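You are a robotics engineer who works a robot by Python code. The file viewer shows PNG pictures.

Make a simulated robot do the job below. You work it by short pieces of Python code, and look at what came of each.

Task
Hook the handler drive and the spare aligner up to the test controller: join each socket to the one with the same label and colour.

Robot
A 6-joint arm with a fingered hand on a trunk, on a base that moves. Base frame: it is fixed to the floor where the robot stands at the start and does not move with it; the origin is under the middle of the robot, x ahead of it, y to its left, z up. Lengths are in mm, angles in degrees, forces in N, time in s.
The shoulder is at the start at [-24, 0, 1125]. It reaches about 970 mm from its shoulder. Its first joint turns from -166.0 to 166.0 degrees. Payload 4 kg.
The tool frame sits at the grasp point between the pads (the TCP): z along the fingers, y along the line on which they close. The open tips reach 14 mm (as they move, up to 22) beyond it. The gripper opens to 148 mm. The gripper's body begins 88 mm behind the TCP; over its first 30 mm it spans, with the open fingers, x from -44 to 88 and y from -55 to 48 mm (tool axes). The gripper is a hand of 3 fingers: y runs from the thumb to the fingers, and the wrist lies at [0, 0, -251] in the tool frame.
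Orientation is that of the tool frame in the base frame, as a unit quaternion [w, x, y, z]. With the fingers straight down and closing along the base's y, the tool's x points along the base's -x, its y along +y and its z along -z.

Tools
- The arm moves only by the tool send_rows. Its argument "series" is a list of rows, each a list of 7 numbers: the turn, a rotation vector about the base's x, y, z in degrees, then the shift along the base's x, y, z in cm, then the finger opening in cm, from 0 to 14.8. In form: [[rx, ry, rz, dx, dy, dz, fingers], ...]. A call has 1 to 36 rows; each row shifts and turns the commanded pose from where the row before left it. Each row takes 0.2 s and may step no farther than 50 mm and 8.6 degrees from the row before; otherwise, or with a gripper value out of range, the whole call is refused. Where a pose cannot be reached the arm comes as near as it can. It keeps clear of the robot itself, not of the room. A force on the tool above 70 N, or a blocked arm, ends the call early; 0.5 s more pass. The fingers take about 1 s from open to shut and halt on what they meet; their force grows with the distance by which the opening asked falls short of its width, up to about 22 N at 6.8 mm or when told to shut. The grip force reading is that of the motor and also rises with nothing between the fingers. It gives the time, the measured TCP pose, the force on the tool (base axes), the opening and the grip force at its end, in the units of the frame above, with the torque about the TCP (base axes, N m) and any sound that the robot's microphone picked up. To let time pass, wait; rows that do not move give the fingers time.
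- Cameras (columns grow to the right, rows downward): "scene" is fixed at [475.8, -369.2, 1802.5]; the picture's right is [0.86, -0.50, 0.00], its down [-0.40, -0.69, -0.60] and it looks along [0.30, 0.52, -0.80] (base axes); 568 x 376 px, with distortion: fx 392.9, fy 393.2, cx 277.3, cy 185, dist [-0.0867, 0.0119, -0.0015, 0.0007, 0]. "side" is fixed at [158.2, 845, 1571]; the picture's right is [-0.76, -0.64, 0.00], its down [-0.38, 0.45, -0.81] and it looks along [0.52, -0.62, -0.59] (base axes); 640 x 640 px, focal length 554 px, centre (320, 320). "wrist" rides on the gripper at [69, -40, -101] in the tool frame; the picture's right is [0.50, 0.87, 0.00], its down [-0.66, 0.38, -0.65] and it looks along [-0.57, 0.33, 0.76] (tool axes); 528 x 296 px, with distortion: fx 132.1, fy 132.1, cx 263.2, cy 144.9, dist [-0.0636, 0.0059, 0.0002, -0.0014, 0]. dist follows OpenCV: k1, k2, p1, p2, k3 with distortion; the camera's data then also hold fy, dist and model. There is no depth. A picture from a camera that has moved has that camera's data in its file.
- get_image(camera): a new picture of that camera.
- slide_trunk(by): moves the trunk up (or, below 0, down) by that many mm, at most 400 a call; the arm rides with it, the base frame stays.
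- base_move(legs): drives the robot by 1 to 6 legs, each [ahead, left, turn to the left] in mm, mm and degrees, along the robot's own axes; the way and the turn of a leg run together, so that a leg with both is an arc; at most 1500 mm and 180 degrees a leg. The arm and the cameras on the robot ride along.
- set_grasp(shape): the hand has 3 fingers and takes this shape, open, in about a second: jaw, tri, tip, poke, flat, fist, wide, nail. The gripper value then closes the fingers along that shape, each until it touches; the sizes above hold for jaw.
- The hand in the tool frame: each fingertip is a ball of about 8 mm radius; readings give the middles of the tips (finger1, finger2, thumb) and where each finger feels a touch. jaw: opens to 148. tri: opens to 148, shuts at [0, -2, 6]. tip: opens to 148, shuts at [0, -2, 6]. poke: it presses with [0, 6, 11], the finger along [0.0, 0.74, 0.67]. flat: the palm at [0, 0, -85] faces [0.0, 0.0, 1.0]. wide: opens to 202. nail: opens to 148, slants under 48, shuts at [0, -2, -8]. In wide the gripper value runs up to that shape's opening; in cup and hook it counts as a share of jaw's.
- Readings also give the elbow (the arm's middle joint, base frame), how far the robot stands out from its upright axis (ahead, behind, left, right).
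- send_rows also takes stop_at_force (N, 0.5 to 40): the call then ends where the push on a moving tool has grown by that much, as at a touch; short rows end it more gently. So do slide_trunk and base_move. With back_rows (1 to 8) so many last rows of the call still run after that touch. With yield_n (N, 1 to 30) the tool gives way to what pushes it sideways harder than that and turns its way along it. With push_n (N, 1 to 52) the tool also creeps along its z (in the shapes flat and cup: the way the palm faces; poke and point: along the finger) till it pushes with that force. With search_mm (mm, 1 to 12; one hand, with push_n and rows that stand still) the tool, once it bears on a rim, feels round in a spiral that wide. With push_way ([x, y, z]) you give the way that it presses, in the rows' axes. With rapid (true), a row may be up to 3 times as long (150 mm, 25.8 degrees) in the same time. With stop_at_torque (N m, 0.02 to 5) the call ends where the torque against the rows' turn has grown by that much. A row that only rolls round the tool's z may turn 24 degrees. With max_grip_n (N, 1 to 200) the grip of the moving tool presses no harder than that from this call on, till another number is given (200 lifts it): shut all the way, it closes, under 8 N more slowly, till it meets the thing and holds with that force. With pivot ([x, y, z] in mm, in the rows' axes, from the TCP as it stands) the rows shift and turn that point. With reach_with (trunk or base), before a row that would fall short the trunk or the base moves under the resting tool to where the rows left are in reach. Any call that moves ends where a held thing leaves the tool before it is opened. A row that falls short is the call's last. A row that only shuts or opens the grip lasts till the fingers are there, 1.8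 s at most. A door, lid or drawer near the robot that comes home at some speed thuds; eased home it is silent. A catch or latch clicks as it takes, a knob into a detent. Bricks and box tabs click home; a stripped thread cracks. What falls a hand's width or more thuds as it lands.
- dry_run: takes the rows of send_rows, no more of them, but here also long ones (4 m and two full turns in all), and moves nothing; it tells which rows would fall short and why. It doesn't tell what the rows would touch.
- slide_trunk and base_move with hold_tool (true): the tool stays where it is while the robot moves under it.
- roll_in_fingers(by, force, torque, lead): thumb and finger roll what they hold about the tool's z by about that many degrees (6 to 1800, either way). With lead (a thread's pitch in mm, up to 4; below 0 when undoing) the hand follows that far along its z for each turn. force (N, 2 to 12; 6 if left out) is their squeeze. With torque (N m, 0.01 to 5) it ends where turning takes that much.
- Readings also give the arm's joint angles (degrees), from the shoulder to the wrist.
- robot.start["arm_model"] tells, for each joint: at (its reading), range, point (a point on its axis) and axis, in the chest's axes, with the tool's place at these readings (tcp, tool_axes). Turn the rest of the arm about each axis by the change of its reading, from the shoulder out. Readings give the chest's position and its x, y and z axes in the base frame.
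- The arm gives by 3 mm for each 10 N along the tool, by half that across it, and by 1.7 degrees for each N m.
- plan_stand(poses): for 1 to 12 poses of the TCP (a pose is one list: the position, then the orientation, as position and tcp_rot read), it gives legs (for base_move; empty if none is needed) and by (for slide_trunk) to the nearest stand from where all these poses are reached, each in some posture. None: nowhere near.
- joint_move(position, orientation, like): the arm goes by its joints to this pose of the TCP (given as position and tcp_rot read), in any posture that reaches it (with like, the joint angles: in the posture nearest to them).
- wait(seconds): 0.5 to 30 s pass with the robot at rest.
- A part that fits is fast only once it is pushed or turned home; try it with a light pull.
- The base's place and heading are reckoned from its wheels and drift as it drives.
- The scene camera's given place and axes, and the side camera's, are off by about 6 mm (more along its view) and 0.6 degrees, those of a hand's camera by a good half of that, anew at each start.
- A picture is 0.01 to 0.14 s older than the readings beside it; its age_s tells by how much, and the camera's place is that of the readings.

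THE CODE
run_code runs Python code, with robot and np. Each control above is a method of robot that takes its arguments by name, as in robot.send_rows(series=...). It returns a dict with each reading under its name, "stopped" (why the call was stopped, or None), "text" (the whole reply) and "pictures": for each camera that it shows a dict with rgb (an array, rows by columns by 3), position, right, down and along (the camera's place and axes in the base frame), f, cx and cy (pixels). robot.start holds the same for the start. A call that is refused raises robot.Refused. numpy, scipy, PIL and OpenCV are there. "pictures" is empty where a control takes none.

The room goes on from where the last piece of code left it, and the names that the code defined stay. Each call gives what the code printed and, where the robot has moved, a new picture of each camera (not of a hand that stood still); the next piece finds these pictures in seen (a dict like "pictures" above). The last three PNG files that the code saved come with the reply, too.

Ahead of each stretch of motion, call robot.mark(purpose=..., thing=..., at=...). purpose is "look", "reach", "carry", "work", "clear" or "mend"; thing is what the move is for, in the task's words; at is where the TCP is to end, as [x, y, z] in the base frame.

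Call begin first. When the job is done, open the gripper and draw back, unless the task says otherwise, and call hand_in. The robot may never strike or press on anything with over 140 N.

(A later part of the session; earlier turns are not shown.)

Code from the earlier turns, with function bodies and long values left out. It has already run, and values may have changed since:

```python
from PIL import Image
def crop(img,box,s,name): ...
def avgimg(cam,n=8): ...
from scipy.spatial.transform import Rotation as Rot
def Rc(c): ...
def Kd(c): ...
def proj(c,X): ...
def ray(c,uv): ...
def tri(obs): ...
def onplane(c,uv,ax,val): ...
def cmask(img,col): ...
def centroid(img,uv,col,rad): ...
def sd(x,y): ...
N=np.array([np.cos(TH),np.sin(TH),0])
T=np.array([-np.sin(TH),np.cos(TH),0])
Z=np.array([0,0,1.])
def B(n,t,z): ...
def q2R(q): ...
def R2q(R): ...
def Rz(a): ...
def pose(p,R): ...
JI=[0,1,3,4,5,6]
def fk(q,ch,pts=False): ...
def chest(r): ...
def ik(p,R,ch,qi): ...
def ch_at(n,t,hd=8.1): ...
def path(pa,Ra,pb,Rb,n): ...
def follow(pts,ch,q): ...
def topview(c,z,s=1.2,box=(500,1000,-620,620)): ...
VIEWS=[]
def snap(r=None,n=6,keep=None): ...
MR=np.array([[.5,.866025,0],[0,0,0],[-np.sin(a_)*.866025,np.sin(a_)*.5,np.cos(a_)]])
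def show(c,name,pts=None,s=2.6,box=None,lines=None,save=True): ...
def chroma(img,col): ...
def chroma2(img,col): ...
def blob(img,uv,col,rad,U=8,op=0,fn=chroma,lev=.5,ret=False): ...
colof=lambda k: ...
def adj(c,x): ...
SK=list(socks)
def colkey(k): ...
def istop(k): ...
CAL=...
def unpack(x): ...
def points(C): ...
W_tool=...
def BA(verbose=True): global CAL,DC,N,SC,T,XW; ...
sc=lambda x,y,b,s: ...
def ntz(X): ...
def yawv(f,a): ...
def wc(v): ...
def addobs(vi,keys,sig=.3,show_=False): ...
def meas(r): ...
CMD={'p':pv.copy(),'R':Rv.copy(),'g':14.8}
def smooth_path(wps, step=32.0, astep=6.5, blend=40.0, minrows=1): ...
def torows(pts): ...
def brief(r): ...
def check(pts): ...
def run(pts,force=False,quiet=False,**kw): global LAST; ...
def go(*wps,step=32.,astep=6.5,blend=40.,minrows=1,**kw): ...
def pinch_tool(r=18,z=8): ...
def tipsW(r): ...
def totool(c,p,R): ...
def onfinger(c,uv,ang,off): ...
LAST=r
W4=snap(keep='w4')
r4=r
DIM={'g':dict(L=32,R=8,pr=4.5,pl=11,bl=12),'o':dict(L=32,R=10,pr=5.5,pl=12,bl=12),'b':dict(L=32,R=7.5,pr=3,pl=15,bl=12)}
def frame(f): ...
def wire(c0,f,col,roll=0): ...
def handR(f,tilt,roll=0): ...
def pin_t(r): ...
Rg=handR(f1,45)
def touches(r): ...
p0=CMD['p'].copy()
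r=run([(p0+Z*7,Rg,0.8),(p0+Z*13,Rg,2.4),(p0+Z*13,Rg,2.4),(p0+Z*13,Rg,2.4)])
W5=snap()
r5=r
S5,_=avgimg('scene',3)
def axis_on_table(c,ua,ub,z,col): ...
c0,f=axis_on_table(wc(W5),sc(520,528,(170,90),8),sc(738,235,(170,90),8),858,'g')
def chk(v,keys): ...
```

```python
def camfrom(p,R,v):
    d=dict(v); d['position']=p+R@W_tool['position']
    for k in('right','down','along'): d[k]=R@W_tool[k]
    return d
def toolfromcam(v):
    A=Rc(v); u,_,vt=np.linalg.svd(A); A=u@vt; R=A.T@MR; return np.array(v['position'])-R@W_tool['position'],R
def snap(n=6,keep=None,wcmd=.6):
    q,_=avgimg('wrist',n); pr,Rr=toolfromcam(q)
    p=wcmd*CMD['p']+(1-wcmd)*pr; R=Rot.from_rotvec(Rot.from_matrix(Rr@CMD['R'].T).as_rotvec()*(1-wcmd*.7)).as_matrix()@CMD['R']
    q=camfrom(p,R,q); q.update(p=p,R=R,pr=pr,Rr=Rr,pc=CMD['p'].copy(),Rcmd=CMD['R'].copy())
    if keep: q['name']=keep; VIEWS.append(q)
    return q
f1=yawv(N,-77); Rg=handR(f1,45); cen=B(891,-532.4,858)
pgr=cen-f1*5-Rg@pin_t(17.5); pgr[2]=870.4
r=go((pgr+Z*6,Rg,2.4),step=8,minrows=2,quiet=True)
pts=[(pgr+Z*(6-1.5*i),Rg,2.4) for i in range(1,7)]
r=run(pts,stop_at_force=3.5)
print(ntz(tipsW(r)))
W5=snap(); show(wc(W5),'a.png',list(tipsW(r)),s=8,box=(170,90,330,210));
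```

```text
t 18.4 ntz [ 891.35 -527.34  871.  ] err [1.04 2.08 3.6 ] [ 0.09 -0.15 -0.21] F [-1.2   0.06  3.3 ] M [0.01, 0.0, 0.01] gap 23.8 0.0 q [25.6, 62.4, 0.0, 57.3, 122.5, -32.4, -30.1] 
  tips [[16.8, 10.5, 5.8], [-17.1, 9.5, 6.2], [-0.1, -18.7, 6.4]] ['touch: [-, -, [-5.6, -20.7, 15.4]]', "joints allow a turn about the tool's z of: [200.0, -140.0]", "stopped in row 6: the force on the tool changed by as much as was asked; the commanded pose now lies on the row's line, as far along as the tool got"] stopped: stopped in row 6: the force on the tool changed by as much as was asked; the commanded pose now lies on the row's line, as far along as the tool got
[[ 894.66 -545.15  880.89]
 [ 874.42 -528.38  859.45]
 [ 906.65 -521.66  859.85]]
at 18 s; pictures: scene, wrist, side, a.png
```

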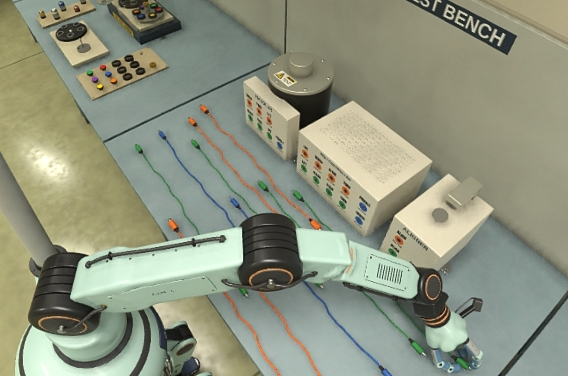

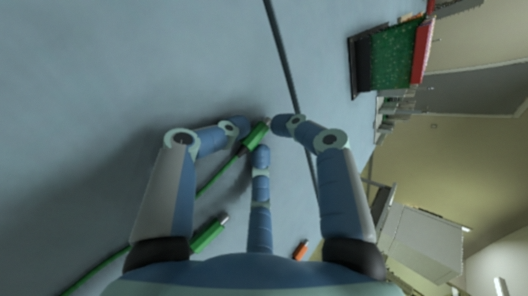

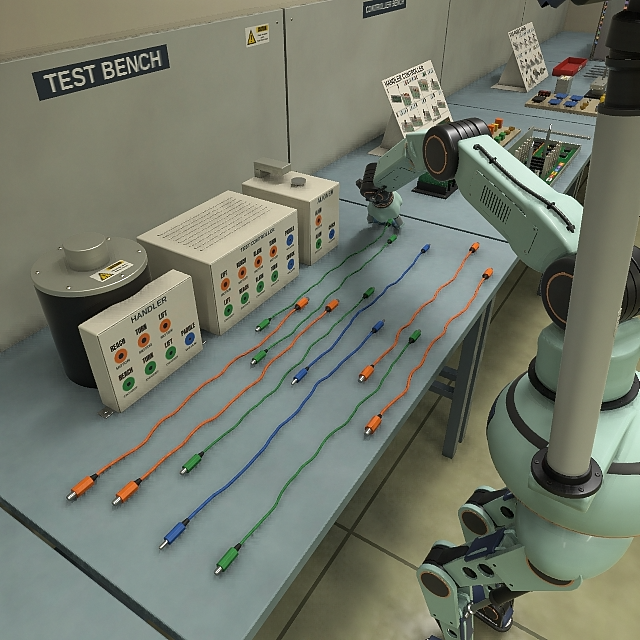

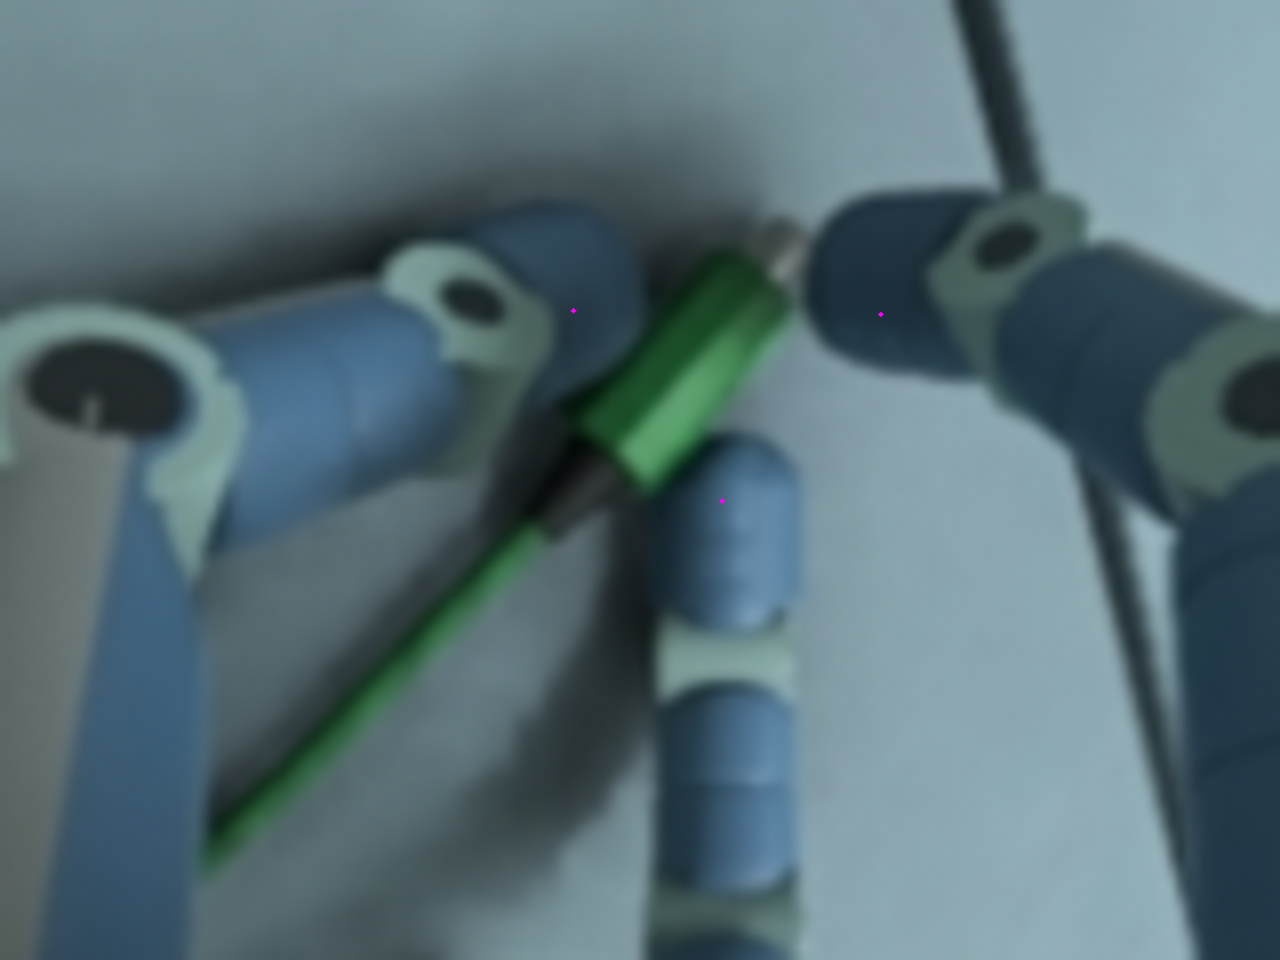

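```python
CMD['p'][2]=870.5
p0=CMD['p'].copy()
r=run([(p0-Z*1.2,Rg,2.4),(p0-Z*2.0,Rg,2.4),(p0-Z*2.0,Rg,0.0),(p0-Z*2.0,Rg,0.0),(p0-Z*2.0,Rg,0.0)],max_grip_n=5)
print(ntz(tipsW(r)))
W5=snap(); show(wc(W5),'a.png',list(tipsW(r)),s=8,box=(170,90,330,210));
S5,_=avgimg('scene',3);show(adj(S5,CAL['S']),'b.png',tipsW(r),s=10,box=(420,310,500,376));
```

```text
t 20.0 ntz [ 892.08 -529.45  868.7 ] err [ 1.77 -0.03  0.2 ] [-0.01 -0.32 -0.04] F [-0.44 -0.24  4.3 ] M [-0.06, 0.01, 0.02] gap 10.2 4.7 q [25.7, 62.5, 0.0, 57.4, 122.1, -32.2, -29.8] 
  tips [[7.4, 4.2, 7.3], [-13.8, 7.9, 6.1], [0.4, -15.6, 6.0]] ['mean force: [0.78, 1.46, 3.86]', 'touch: [[4.8, 4.6, 15.6], [-10.9, 3.2, 5.3], [-4.4, -10.1, 6.0]]', "joints allow a turn about the tool's z of: [200.0, -140.0]"] stopped: None
[[ 894.64 -540.33  869.58]
 [ 878.44 -531.24  858.66]
 [ 905.26 -525.39  859.26]]
at 20 s; pictures: scene, wrist, side, a.png, b.png
```

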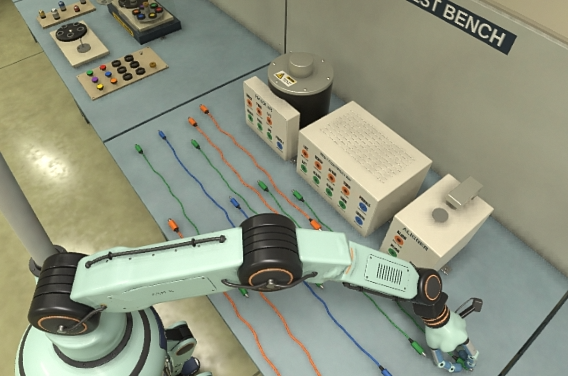

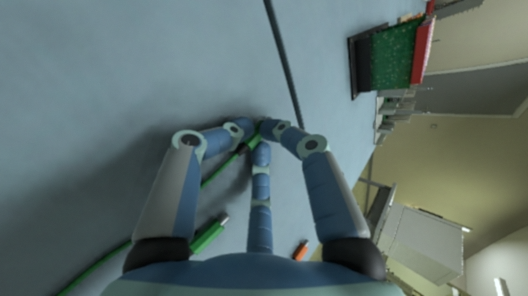

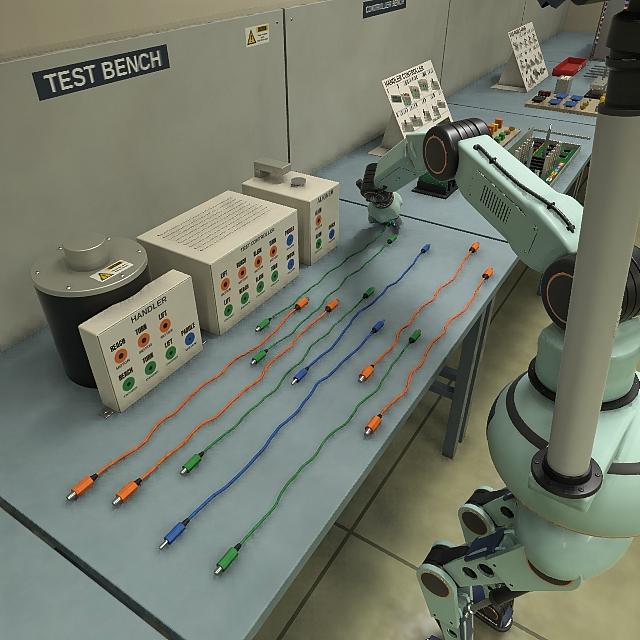

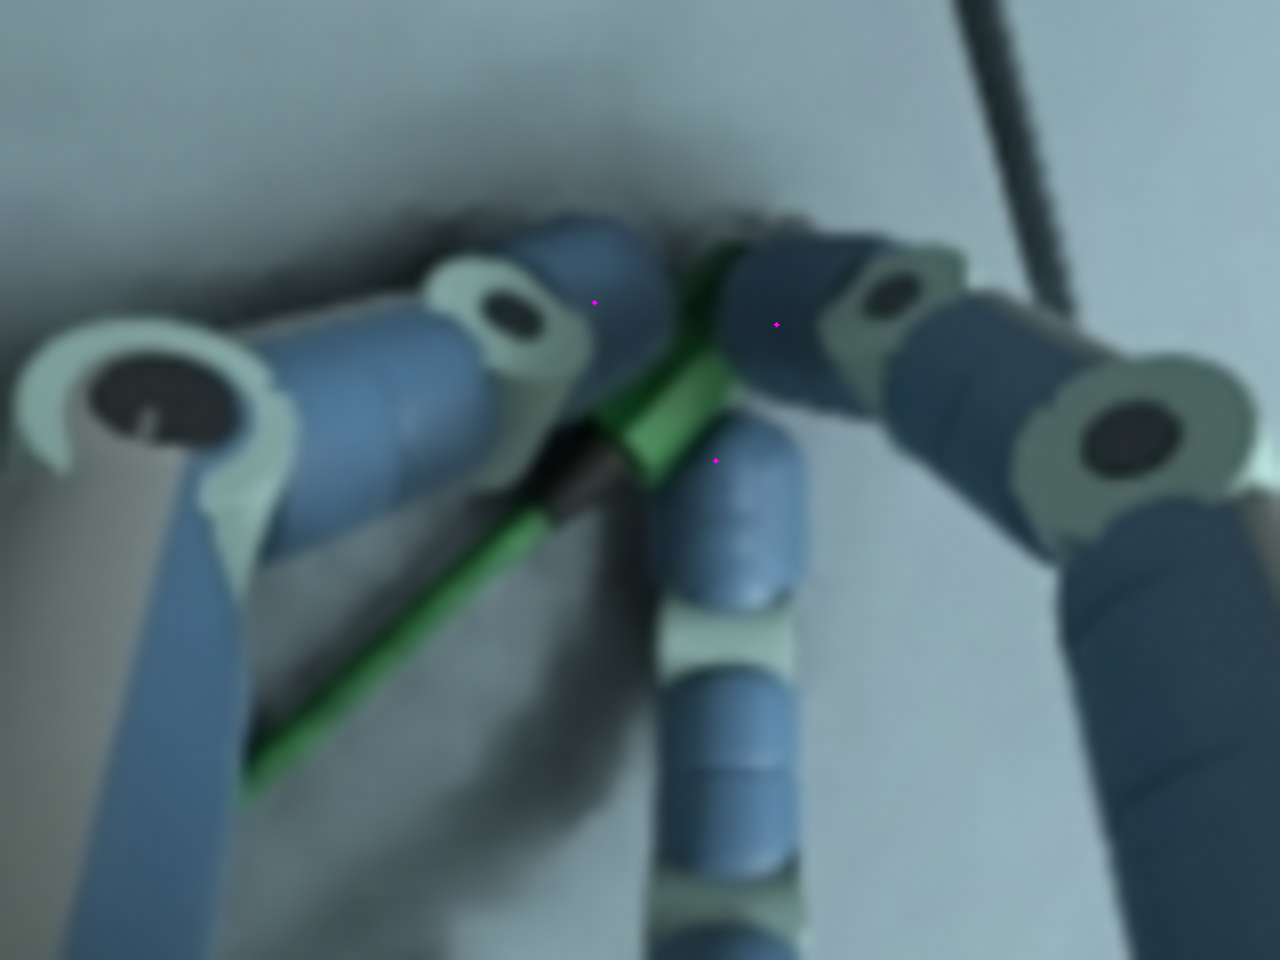

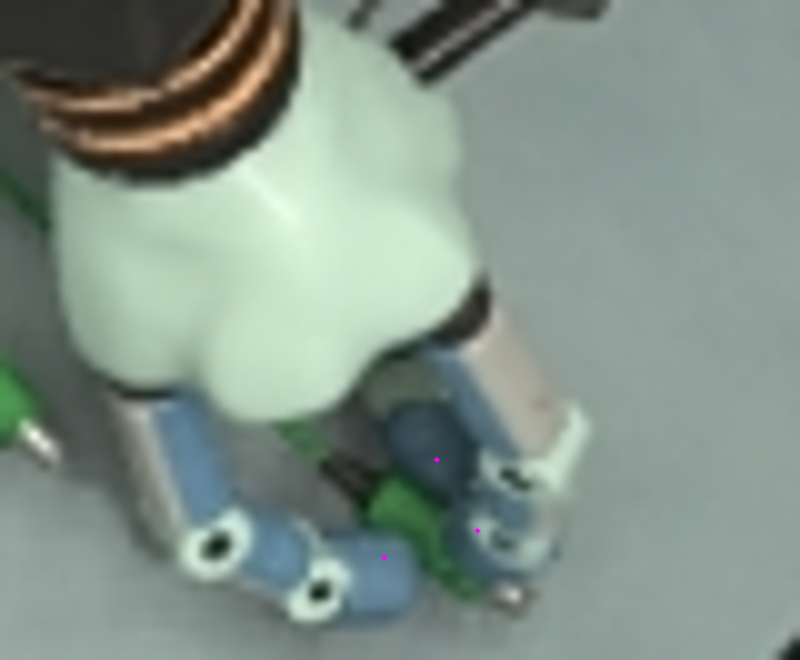

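```python
robot.mark(purpose='carry',thing='green lead, right plug',at=list(map(float,XW['A_ALIGN_g']-N*20)))
p0=CMD['p'].copy()
r=run([(p0+Z*z-N*.25*max(0,z-8),Rg,0.0) for z in (3,8,15,23,31,36)])
print(ntz(tipsW(r)))
W5=snap(); show(wc(W5),'a.png',list(tipsW(r)),s=8,box=(170,90,330,210));
S5,_=avgimg('scene',3);show(adj(S5,CAL['S']),'b.png',tipsW(r),s=10,box=(420,310,500,376));
D5,_=avgimg('side',3);show(adj(D5,CAL['D']),'c.png',tipsW(r),s=12,box=(360,180,420,240));
```

```text
t 21.7 ntz [ 884.41 -527.21  904.8 ] err [1.1  2.21 0.3 ] [ 0.06 -0.12 -0.11] F [-0.36 -0.46 -1.  ] M [-0.02, 0.01, 0.0] gap 9.9 2.6 q [26.1, 57.8, 0.0, 61.0, 123.8, -32.5, -32.0] 
  tips [[4.6, 3.3, 4.9], [-13.0, 8.6, 6.0], [0.1, -13.3, 5.2]] ['touch: [[-0.3, -0.8, 8.7], [-10.5, 1.6, 6.8], [-4.8, -9.8, 5.4]]', "joints allow a turn about the tool's z of: [200.0, -140.0]"] stopped: None
[[ 885.53 -534.6   905.32]
 [ 870.68 -529.66  895.6 ]
 [ 895.49 -523.68  896.51]]
at 22 s; pictures: scene, wrist, side, a.png, b.png, c.png
```

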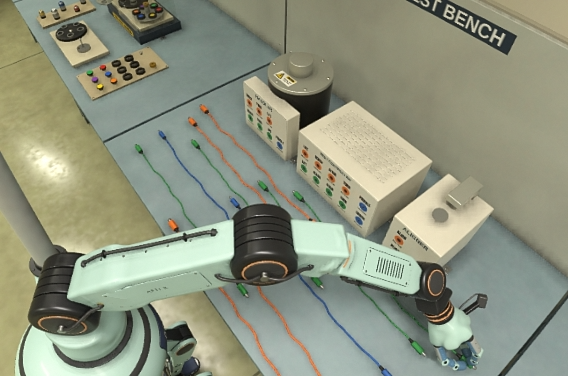

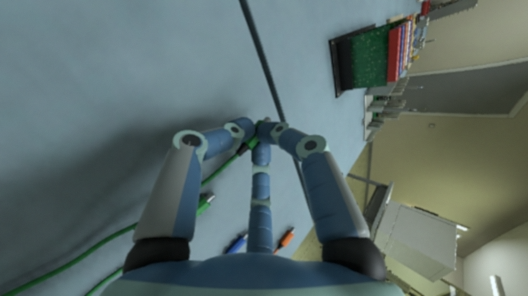

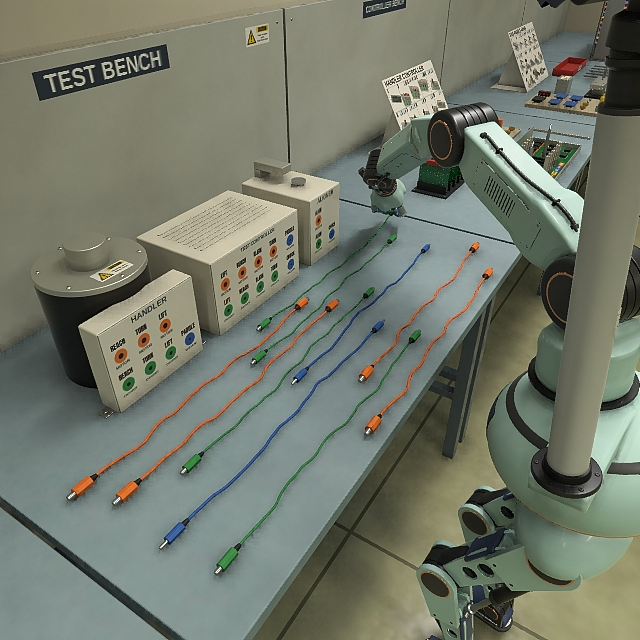

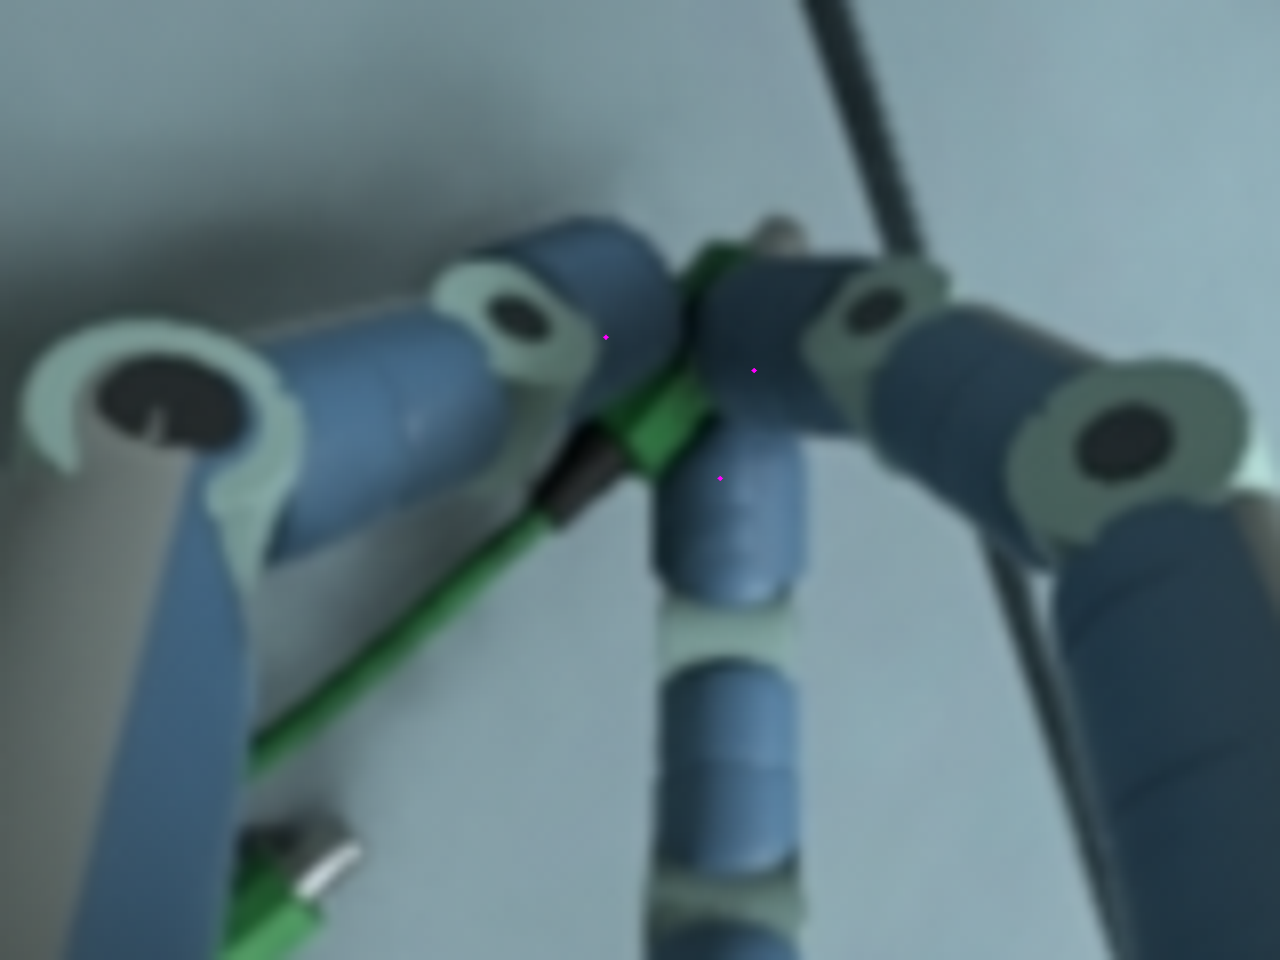

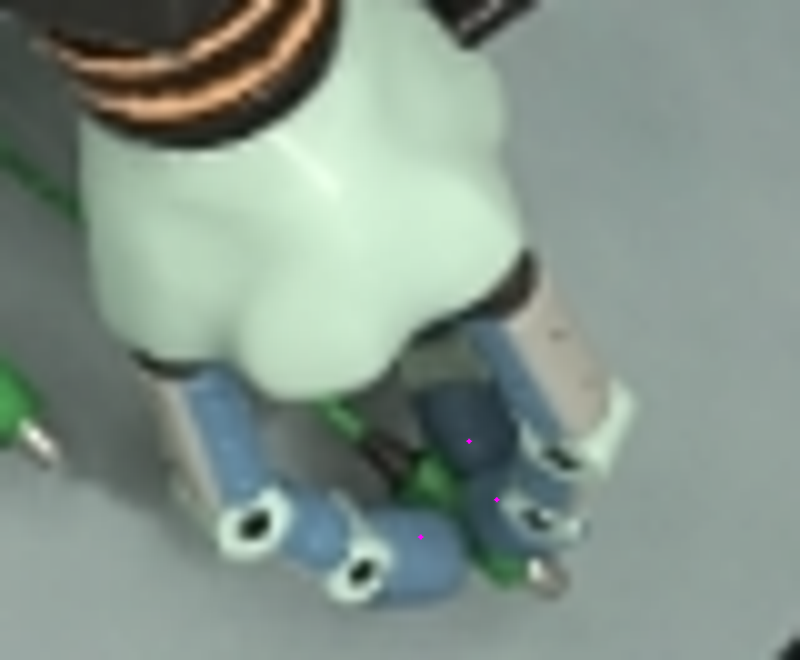

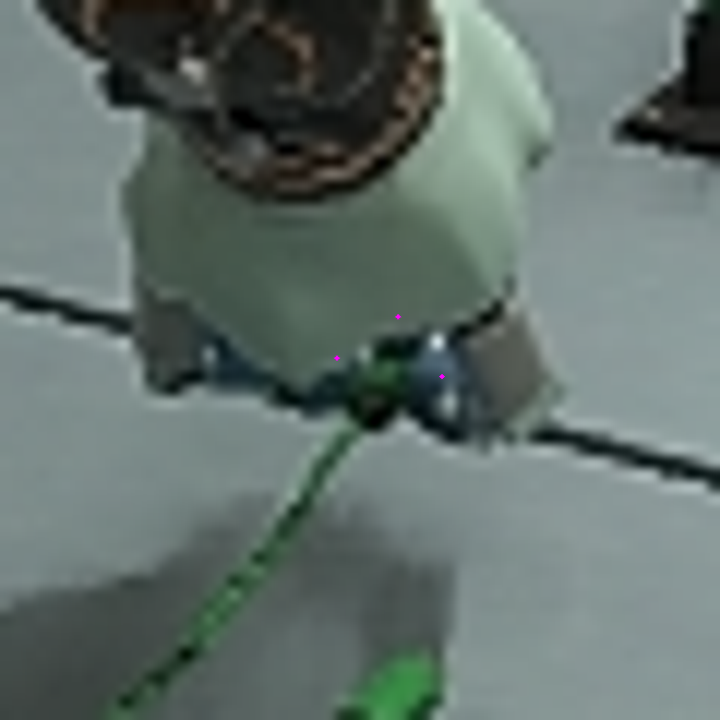

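```python
ZT=849.4
BOX=[('H',(951,1000),(195,412),1031),('Hc',(990,1180),(200,410),1090),('C',(951,1162),(-152,147),1031),('A',(951,1112),(-349,-206),1031),('Ab',(1030,1120),(-310,-245),1075),('wall',(1185,1400),(-2000,2000),2000)]
def hand_spheres(g=1.):
    S=[((0,0,-112),52),((76,-44,-110),22),((0,0,-160),42),((0,0,-205),58),((0,0,-251),66)]
    r=8+g*5
    for a in (30,150,-90):
        e=np.array([np.cos(np.radians(a)),np.sin(np.radians(a)),0])
        S+=[(e*(r-1.5)+[0,0,8],9),(e*(r+15 if r<50 else r+4)+[0,0,-9],10.5),(e*min(43+r*.4,68)+[0,0,-39],12),(e*44+[0,0,-65],12)]
    return np.array([s[0] for s in S],float),np.array([s[1] for s in S],float)
def clearance(p,R,g=1.,q=None):
    C,rad=hand_spheres(g); X=p+C@R.T
    if q is not None:
        _,_,J=fk(q,chest(LAST),True); X=np.vstack([X]+[J[4]+(J[2]-J[4])*s for s in(.25,.5,.75)]); rad=np.r_[rad,55,58,62]
    X=ntz(X); best=(1e9,)
    for nm,(n0,n1),(t0,t1),z1 in BOX:
        d=np.sqrt(np.maximum(0,np.maximum(n0-X[:,0],X[:,0]-n1))**2+np.maximum(0,np.maximum(t0-X[:,1],X[:,1]-t1))**2+np.maximum(0,X[:,2]-z1)**2)-rad
        i=d.argmin()
        if d[i]<best[0]: best=(round(float(d[i]),1),nm,int(i))
    dz=X[:,2]-ZT-rad
    return best,(round(float(dz.min()),1),int(dz.argmin()))
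def preview(pts):
    ok,Q,dq=check(pts); cl=[clearance(p,R,g,q) for (p,R,g),q in zip(pts,Q)]
    print('rows',len(pts),'ok',ok,'dq',round(dq),'qmin',Q.min(0).round(0),'qmax',Q.max(0).round(0),'box',min(c[0] for c in cl),'end',cl[-1],'table',min(c[1] for c in cl))
    return pts
def inhand(v,A,Bp):
    p,R=v['p'],v['R']; a=R.T@(A-p); b=R.T@(Bp-p); f=(b-a)/np.linalg.norm(b-a)
    h=Rz(-120)@f
    print('tip tool',b,'dir',f,'len',np.linalg.norm(b-a).round(1),'rel tilt',np.degrees(np.arctan2(h[2],-h[1])).round(1),'yaw right',np.degrees(np.arcsin(h[0])).round(1)); return b,f
c=wc(W5)
A,e1=tri([(c,sc(548,515,(170,90),8)),(SC,sc(362,440,(420,310),10))]); Bp,e2=tri([(c,sc(782,232,(170,90),8)),(SC,sc(558,586,(420,310),10))]); print(ntz(A),ntz(Bp),e1,e2)
tipT,dirT=inhand(W5,A,Bp)
```

```text
[ 879.18 -508.72  891.86] [ 890.07 -557.46  887.72] [0.398333730933063, 0.39833373093288954] [0.007603154705059561, 0.007603154705072189]
tip tool [ 6.82  4.72 32.04] dir [0.56 0.33 0.76] len 50.1 rel tilt 49.8 yaw right 0.4
at 22 s; pictures: none, as the robot has not moved
```

```python
def alignR(dirT,f,roll=0):
    h=Rz(-120)@dirT; R=handR(f,np.degrees(np.arctan2(h[2],-h[1])),roll); a=R@dirT; ax=np.cross(a,f)
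    return Rot.from_rotvec(ax/max(np.linalg.norm(ax),1e-9)*np.arcsin(np.linalg.norm(ax))).as_matrix()@R
def tippose(X,R): return X-R@tipT
Ri=alignR(dirT,N); Sx=XW['A_ALIGN_g']
Rm=alignR(dirT,yawv(N,-35))
pts=preview(smooth_path([(B(850,-440,930),Rm,0),(tippose(Sx-N*55-T*25+Z*10,Ri),Ri,0),(tippose(Sx-N*18,Ri),Ri,0)],step=28,astep=6))
print(clearance(tippose(Sx+N*10,Ri),Ri,0))
r=run(pts)
def look(X=None,sw=(70,55),fs=10,keep=None):
    global Wv,Sv,Dv
    Wv=snap(keep=keep); Sv=adj(avgimg('scene',3)[0],CAL['S']); Dv=adj(avgimg('side',3)[0],CAL['D'])
    return panel(X,sw,fs)
BX={}
def panel(X=None,sw=(70,55),fs=10,lines=None,pts=None):
    if X is None: X=Wv['p']+Wv['R']@np.array([0,0,15.])
    ims=[]
    for nm,c,(w,h),s in (('W',wc(Wv),(140,100),8),('S',Sv,(40,40),14),('D',Dv,(40,40),14)):
        uv=proj(c,X)[0]; x0=int(uv[0]-w/2); y0=int(uv[1]-h/2); BX[nm]=((x0,y0),s)
        ims.append(show(c,'',pts,s=s,box=(x0,y0,x0+w,y0+h),lines=lines,save=False))
    Image.fromarray(ims[0]).save('a.png'); Image.fromarray(np.hstack(ims[1:])).save('b.png')
def PX(nm,x,y): return sc(x-(560 if nm=='D' else 0),y,*BX[nm])
look(Sx-N*25,keep='i1')
panel(Sx-N*25,pts=[XW[k] for k in SK]+[Wv['p']+Wv['R']@tipT])
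```

```text
rows 19 ok True dq 28 qmin [ 24.  36.  64. -59. -33. -31.] qmax [ 33.  56. 111. 121. -11.  93.] box (28.3, 'A', 5) end ((28.3, 'A', 5), (45.8, 9)) table (39.2, 9)
((0.3, 'A', 5), (45.8, 9))
t 24.0 ntz [ 855.31 -455.49  924.5 ] err [ -48.05 -211.6    12.62] [  0.35   0.62 -42.08] F [-0.44 -0.24 -0.4 ] M [0.02, 0.01, 0.01] gap 0.8 0.1 q [31.4, 41.5, 0.0, 96.2, -0.4, -13.1, 65.7] 
  tips [[4.6, 3.2, 6.3], [-10.0, 4.4, 5.4], [-0.1, -10.1, 6.0]] ["joints allow a turn about the tool's z of: [110.0, -240.0]", 'stopped in row 10: the held thing left the tool; the commanded pose is now the measured one'] stopped: stopped in row 10: the held thing left the tool; the commanded pose is now the measured one
at 24 s; pictures: scene, wrist, side, a.png, b.png
```

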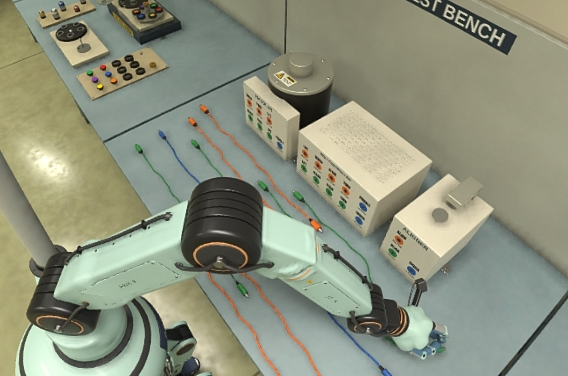

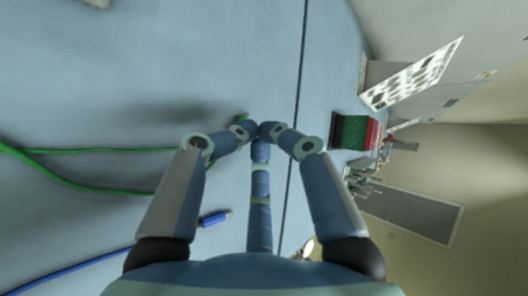

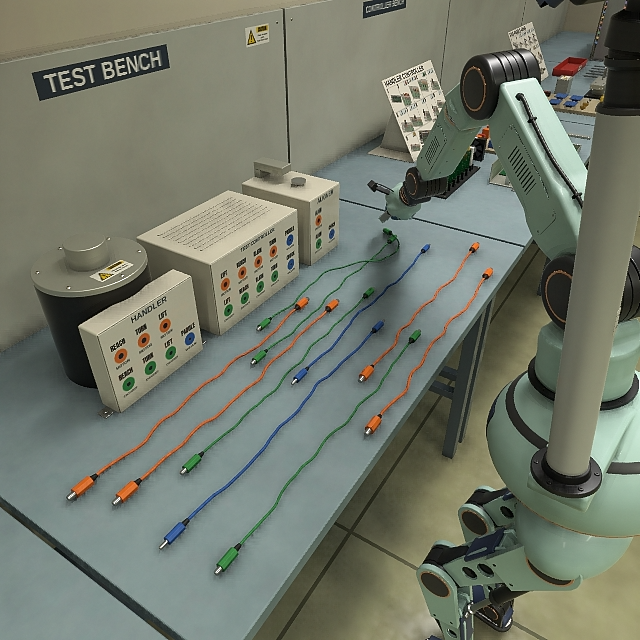

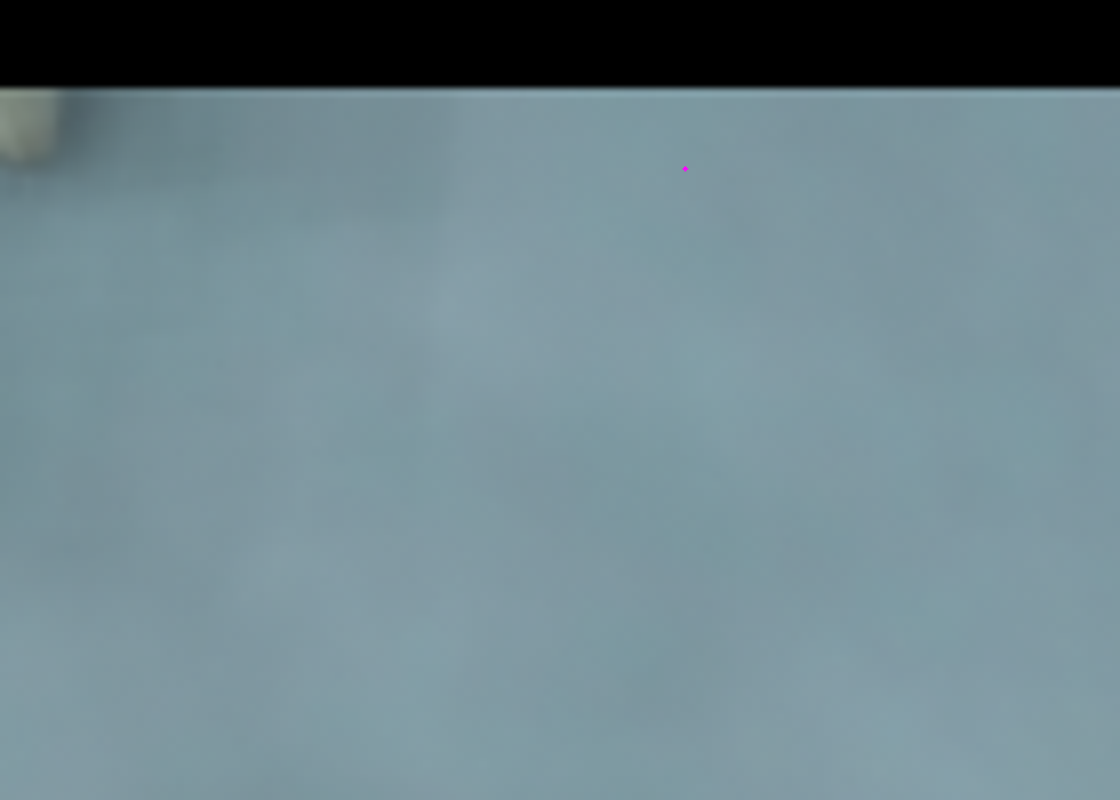

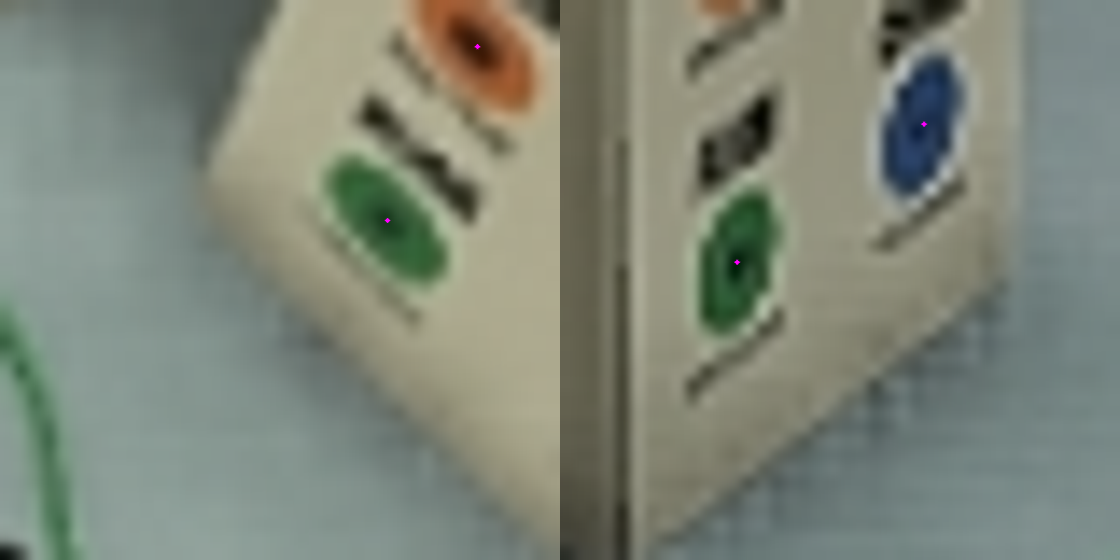

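```python
VIEWS.pop()
def resync():
    p,R=meas(LAST); CMD['p'],CMD['R']=p,R
resync(); Wv=snap()
show(wc(Wv),'a.png',None,s=5,box=(100,70,340,250))
show(Dv,'b.png',None,s=14,box=(350,210,420,280))
show(Sv,'c.png',None,s=9,box=(350,270,480,376));
```

```text
at 24 s; pictures: a.png, b.png, c.png
```

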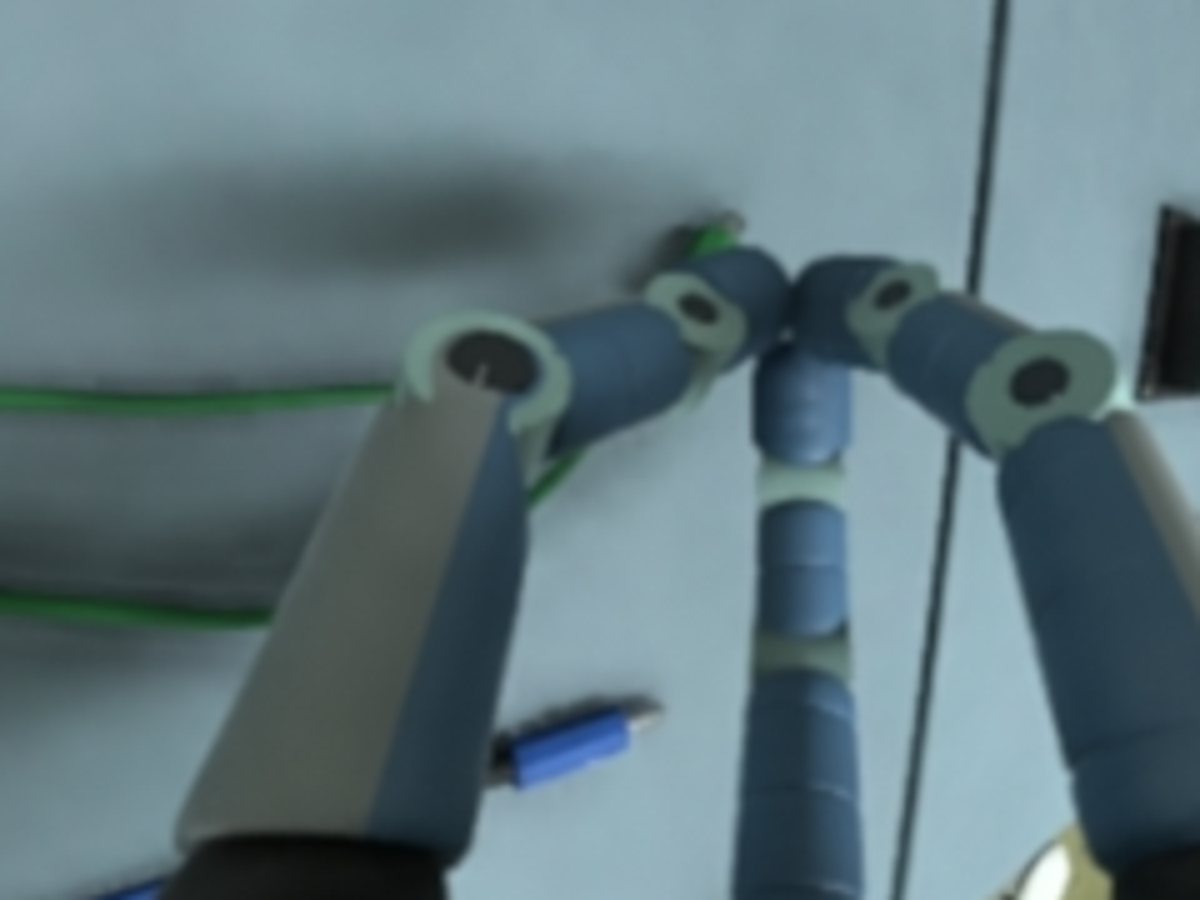

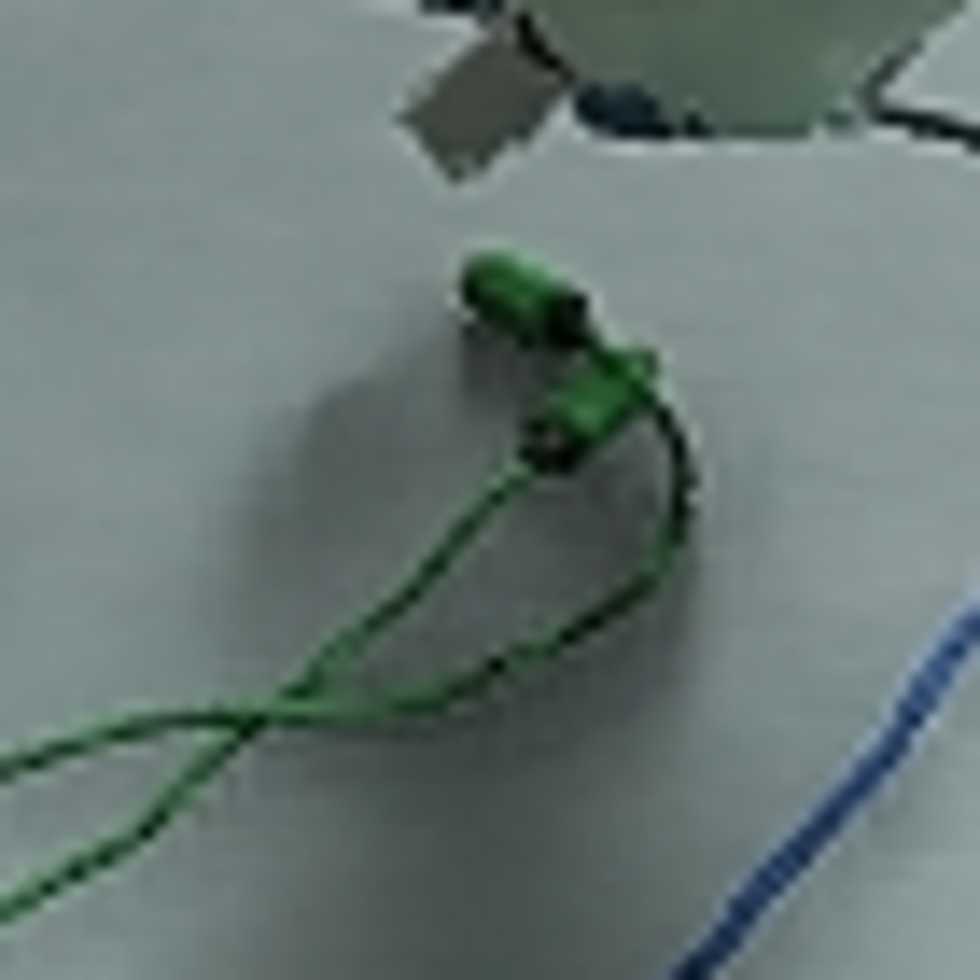

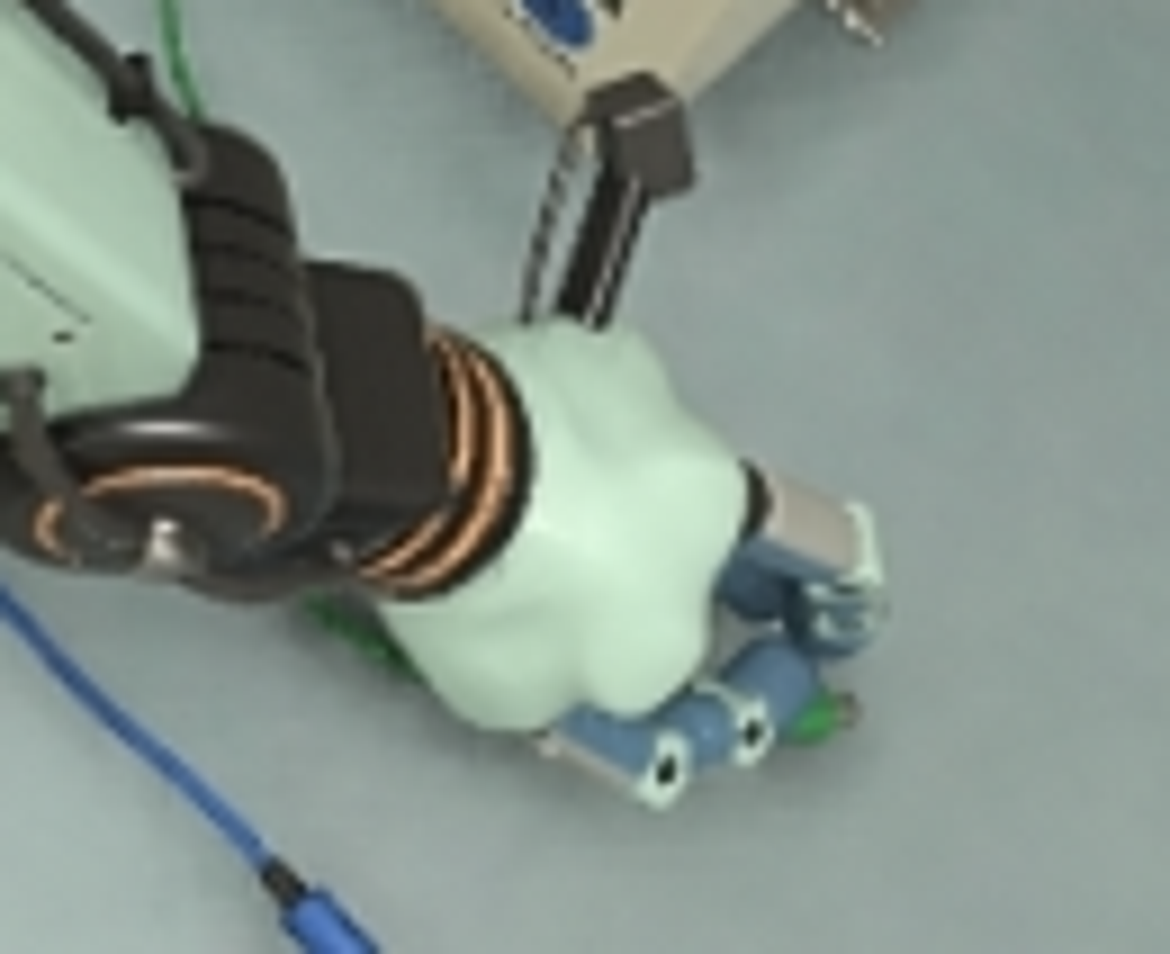

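```python
c=wc(Wv)
tip,e=tri([(c,sc(735,220,(100,70),5)),(Sv,sc(855,712,(350,270),9))]); print(ntz(tip),e)
for z in (853,856,860,864):
    print(z,[ntz(onplane(Dv,sc(*u,(350,210),14),2,z)) for u in [(483,280),(560,316),(585,328)]])
print('g2R',ntz(XW['g2R']),ntz(onplane(Dv,sc(598,400,(350,210),14),2,858)))
ims=[]
for c_ in (Dv,):
    Image.fromarray(topview(c_,856,s=3,box=(720,960,-560,-200))).save('a.png')
```

```text
[ 886.15 -487.32  852.85] [0.40642608768866145, 0.40642608768878086]
853 [array([ 883.17, -484.08,  853.  ]), array([ 862.77, -478.16,  853.  ]), array([ 856.15, -476.14,  853.  ])]
856 [array([ 880.58, -478.63,  856.  ]), array([ 860.27, -472.74,  856.  ]), array([ 853.68, -470.72,  856.  ])]
860 [array([ 877.13, -471.37,  860.  ]), array([ 856.93, -465.51,  860.  ]), array([ 850.39, -463.5 ,  860.  ])]
864 [array([ 873.69, -464.1 ,  864.  ]), array([ 853.6 , -458.27,  864.  ]), array([ 847.09, -456.28,  864.  ])]
g2R [ 836.8  -442.81  859.08] [ 836.02 -440.87  858.  ]
at 24 s; pictures: a.png
```

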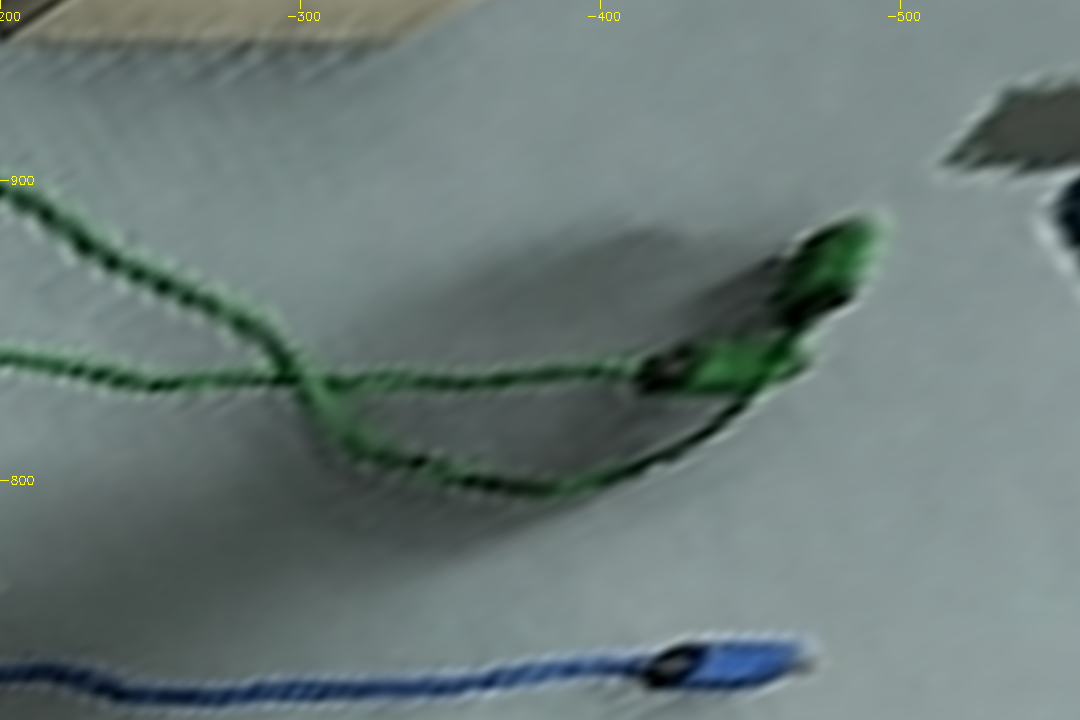

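```python
f1=yawv(N,-38); Rg=handR(f1,52); pc=B(863,-469,859.4)
robot.mark(purpose='mend',thing='green lead, right plug',at=list(map(float,pc)))
pgr=pc-Rg@pin_t(17.5)
pts=preview(smooth_path([(pgr+Z*22,Rg,2.6)],step=16))
r=run(pts)
look()
```

```text
rows 4 ok True dq 4 qmin [ 32.  42.  94. -12. -20.  68.] qmax [ 33.  47.  96.  -3. -14.  74.] box (65.4, 'A', 1) end ((68.8, 'A', 1), (21.0, 9)) table (21.0, 9)
t 25.3 ntz [ 862.2  -468.02  893.3 ] err [-1.32  1.38  1.31] [ 0.05 -0.1   0.  ] F [ 0.5  -0.77 -0.5 ] M [0.0, 0.02, -0.02] gap 26.0 0.0 q [33.0, 47.2, 0.0, 93.7, -13.0, -20.0, 74.1] 
  tips [[18.6, 10.0, 5.3], [-17.8, 10.5, 6.4], [0.1, -21.5, 6.2]] ["joints allow a turn about the tool's z of: [100.0, -240.0]"] stopped: None
at 25 s; pictures: scene, wrist, side, a.png, b.png
```

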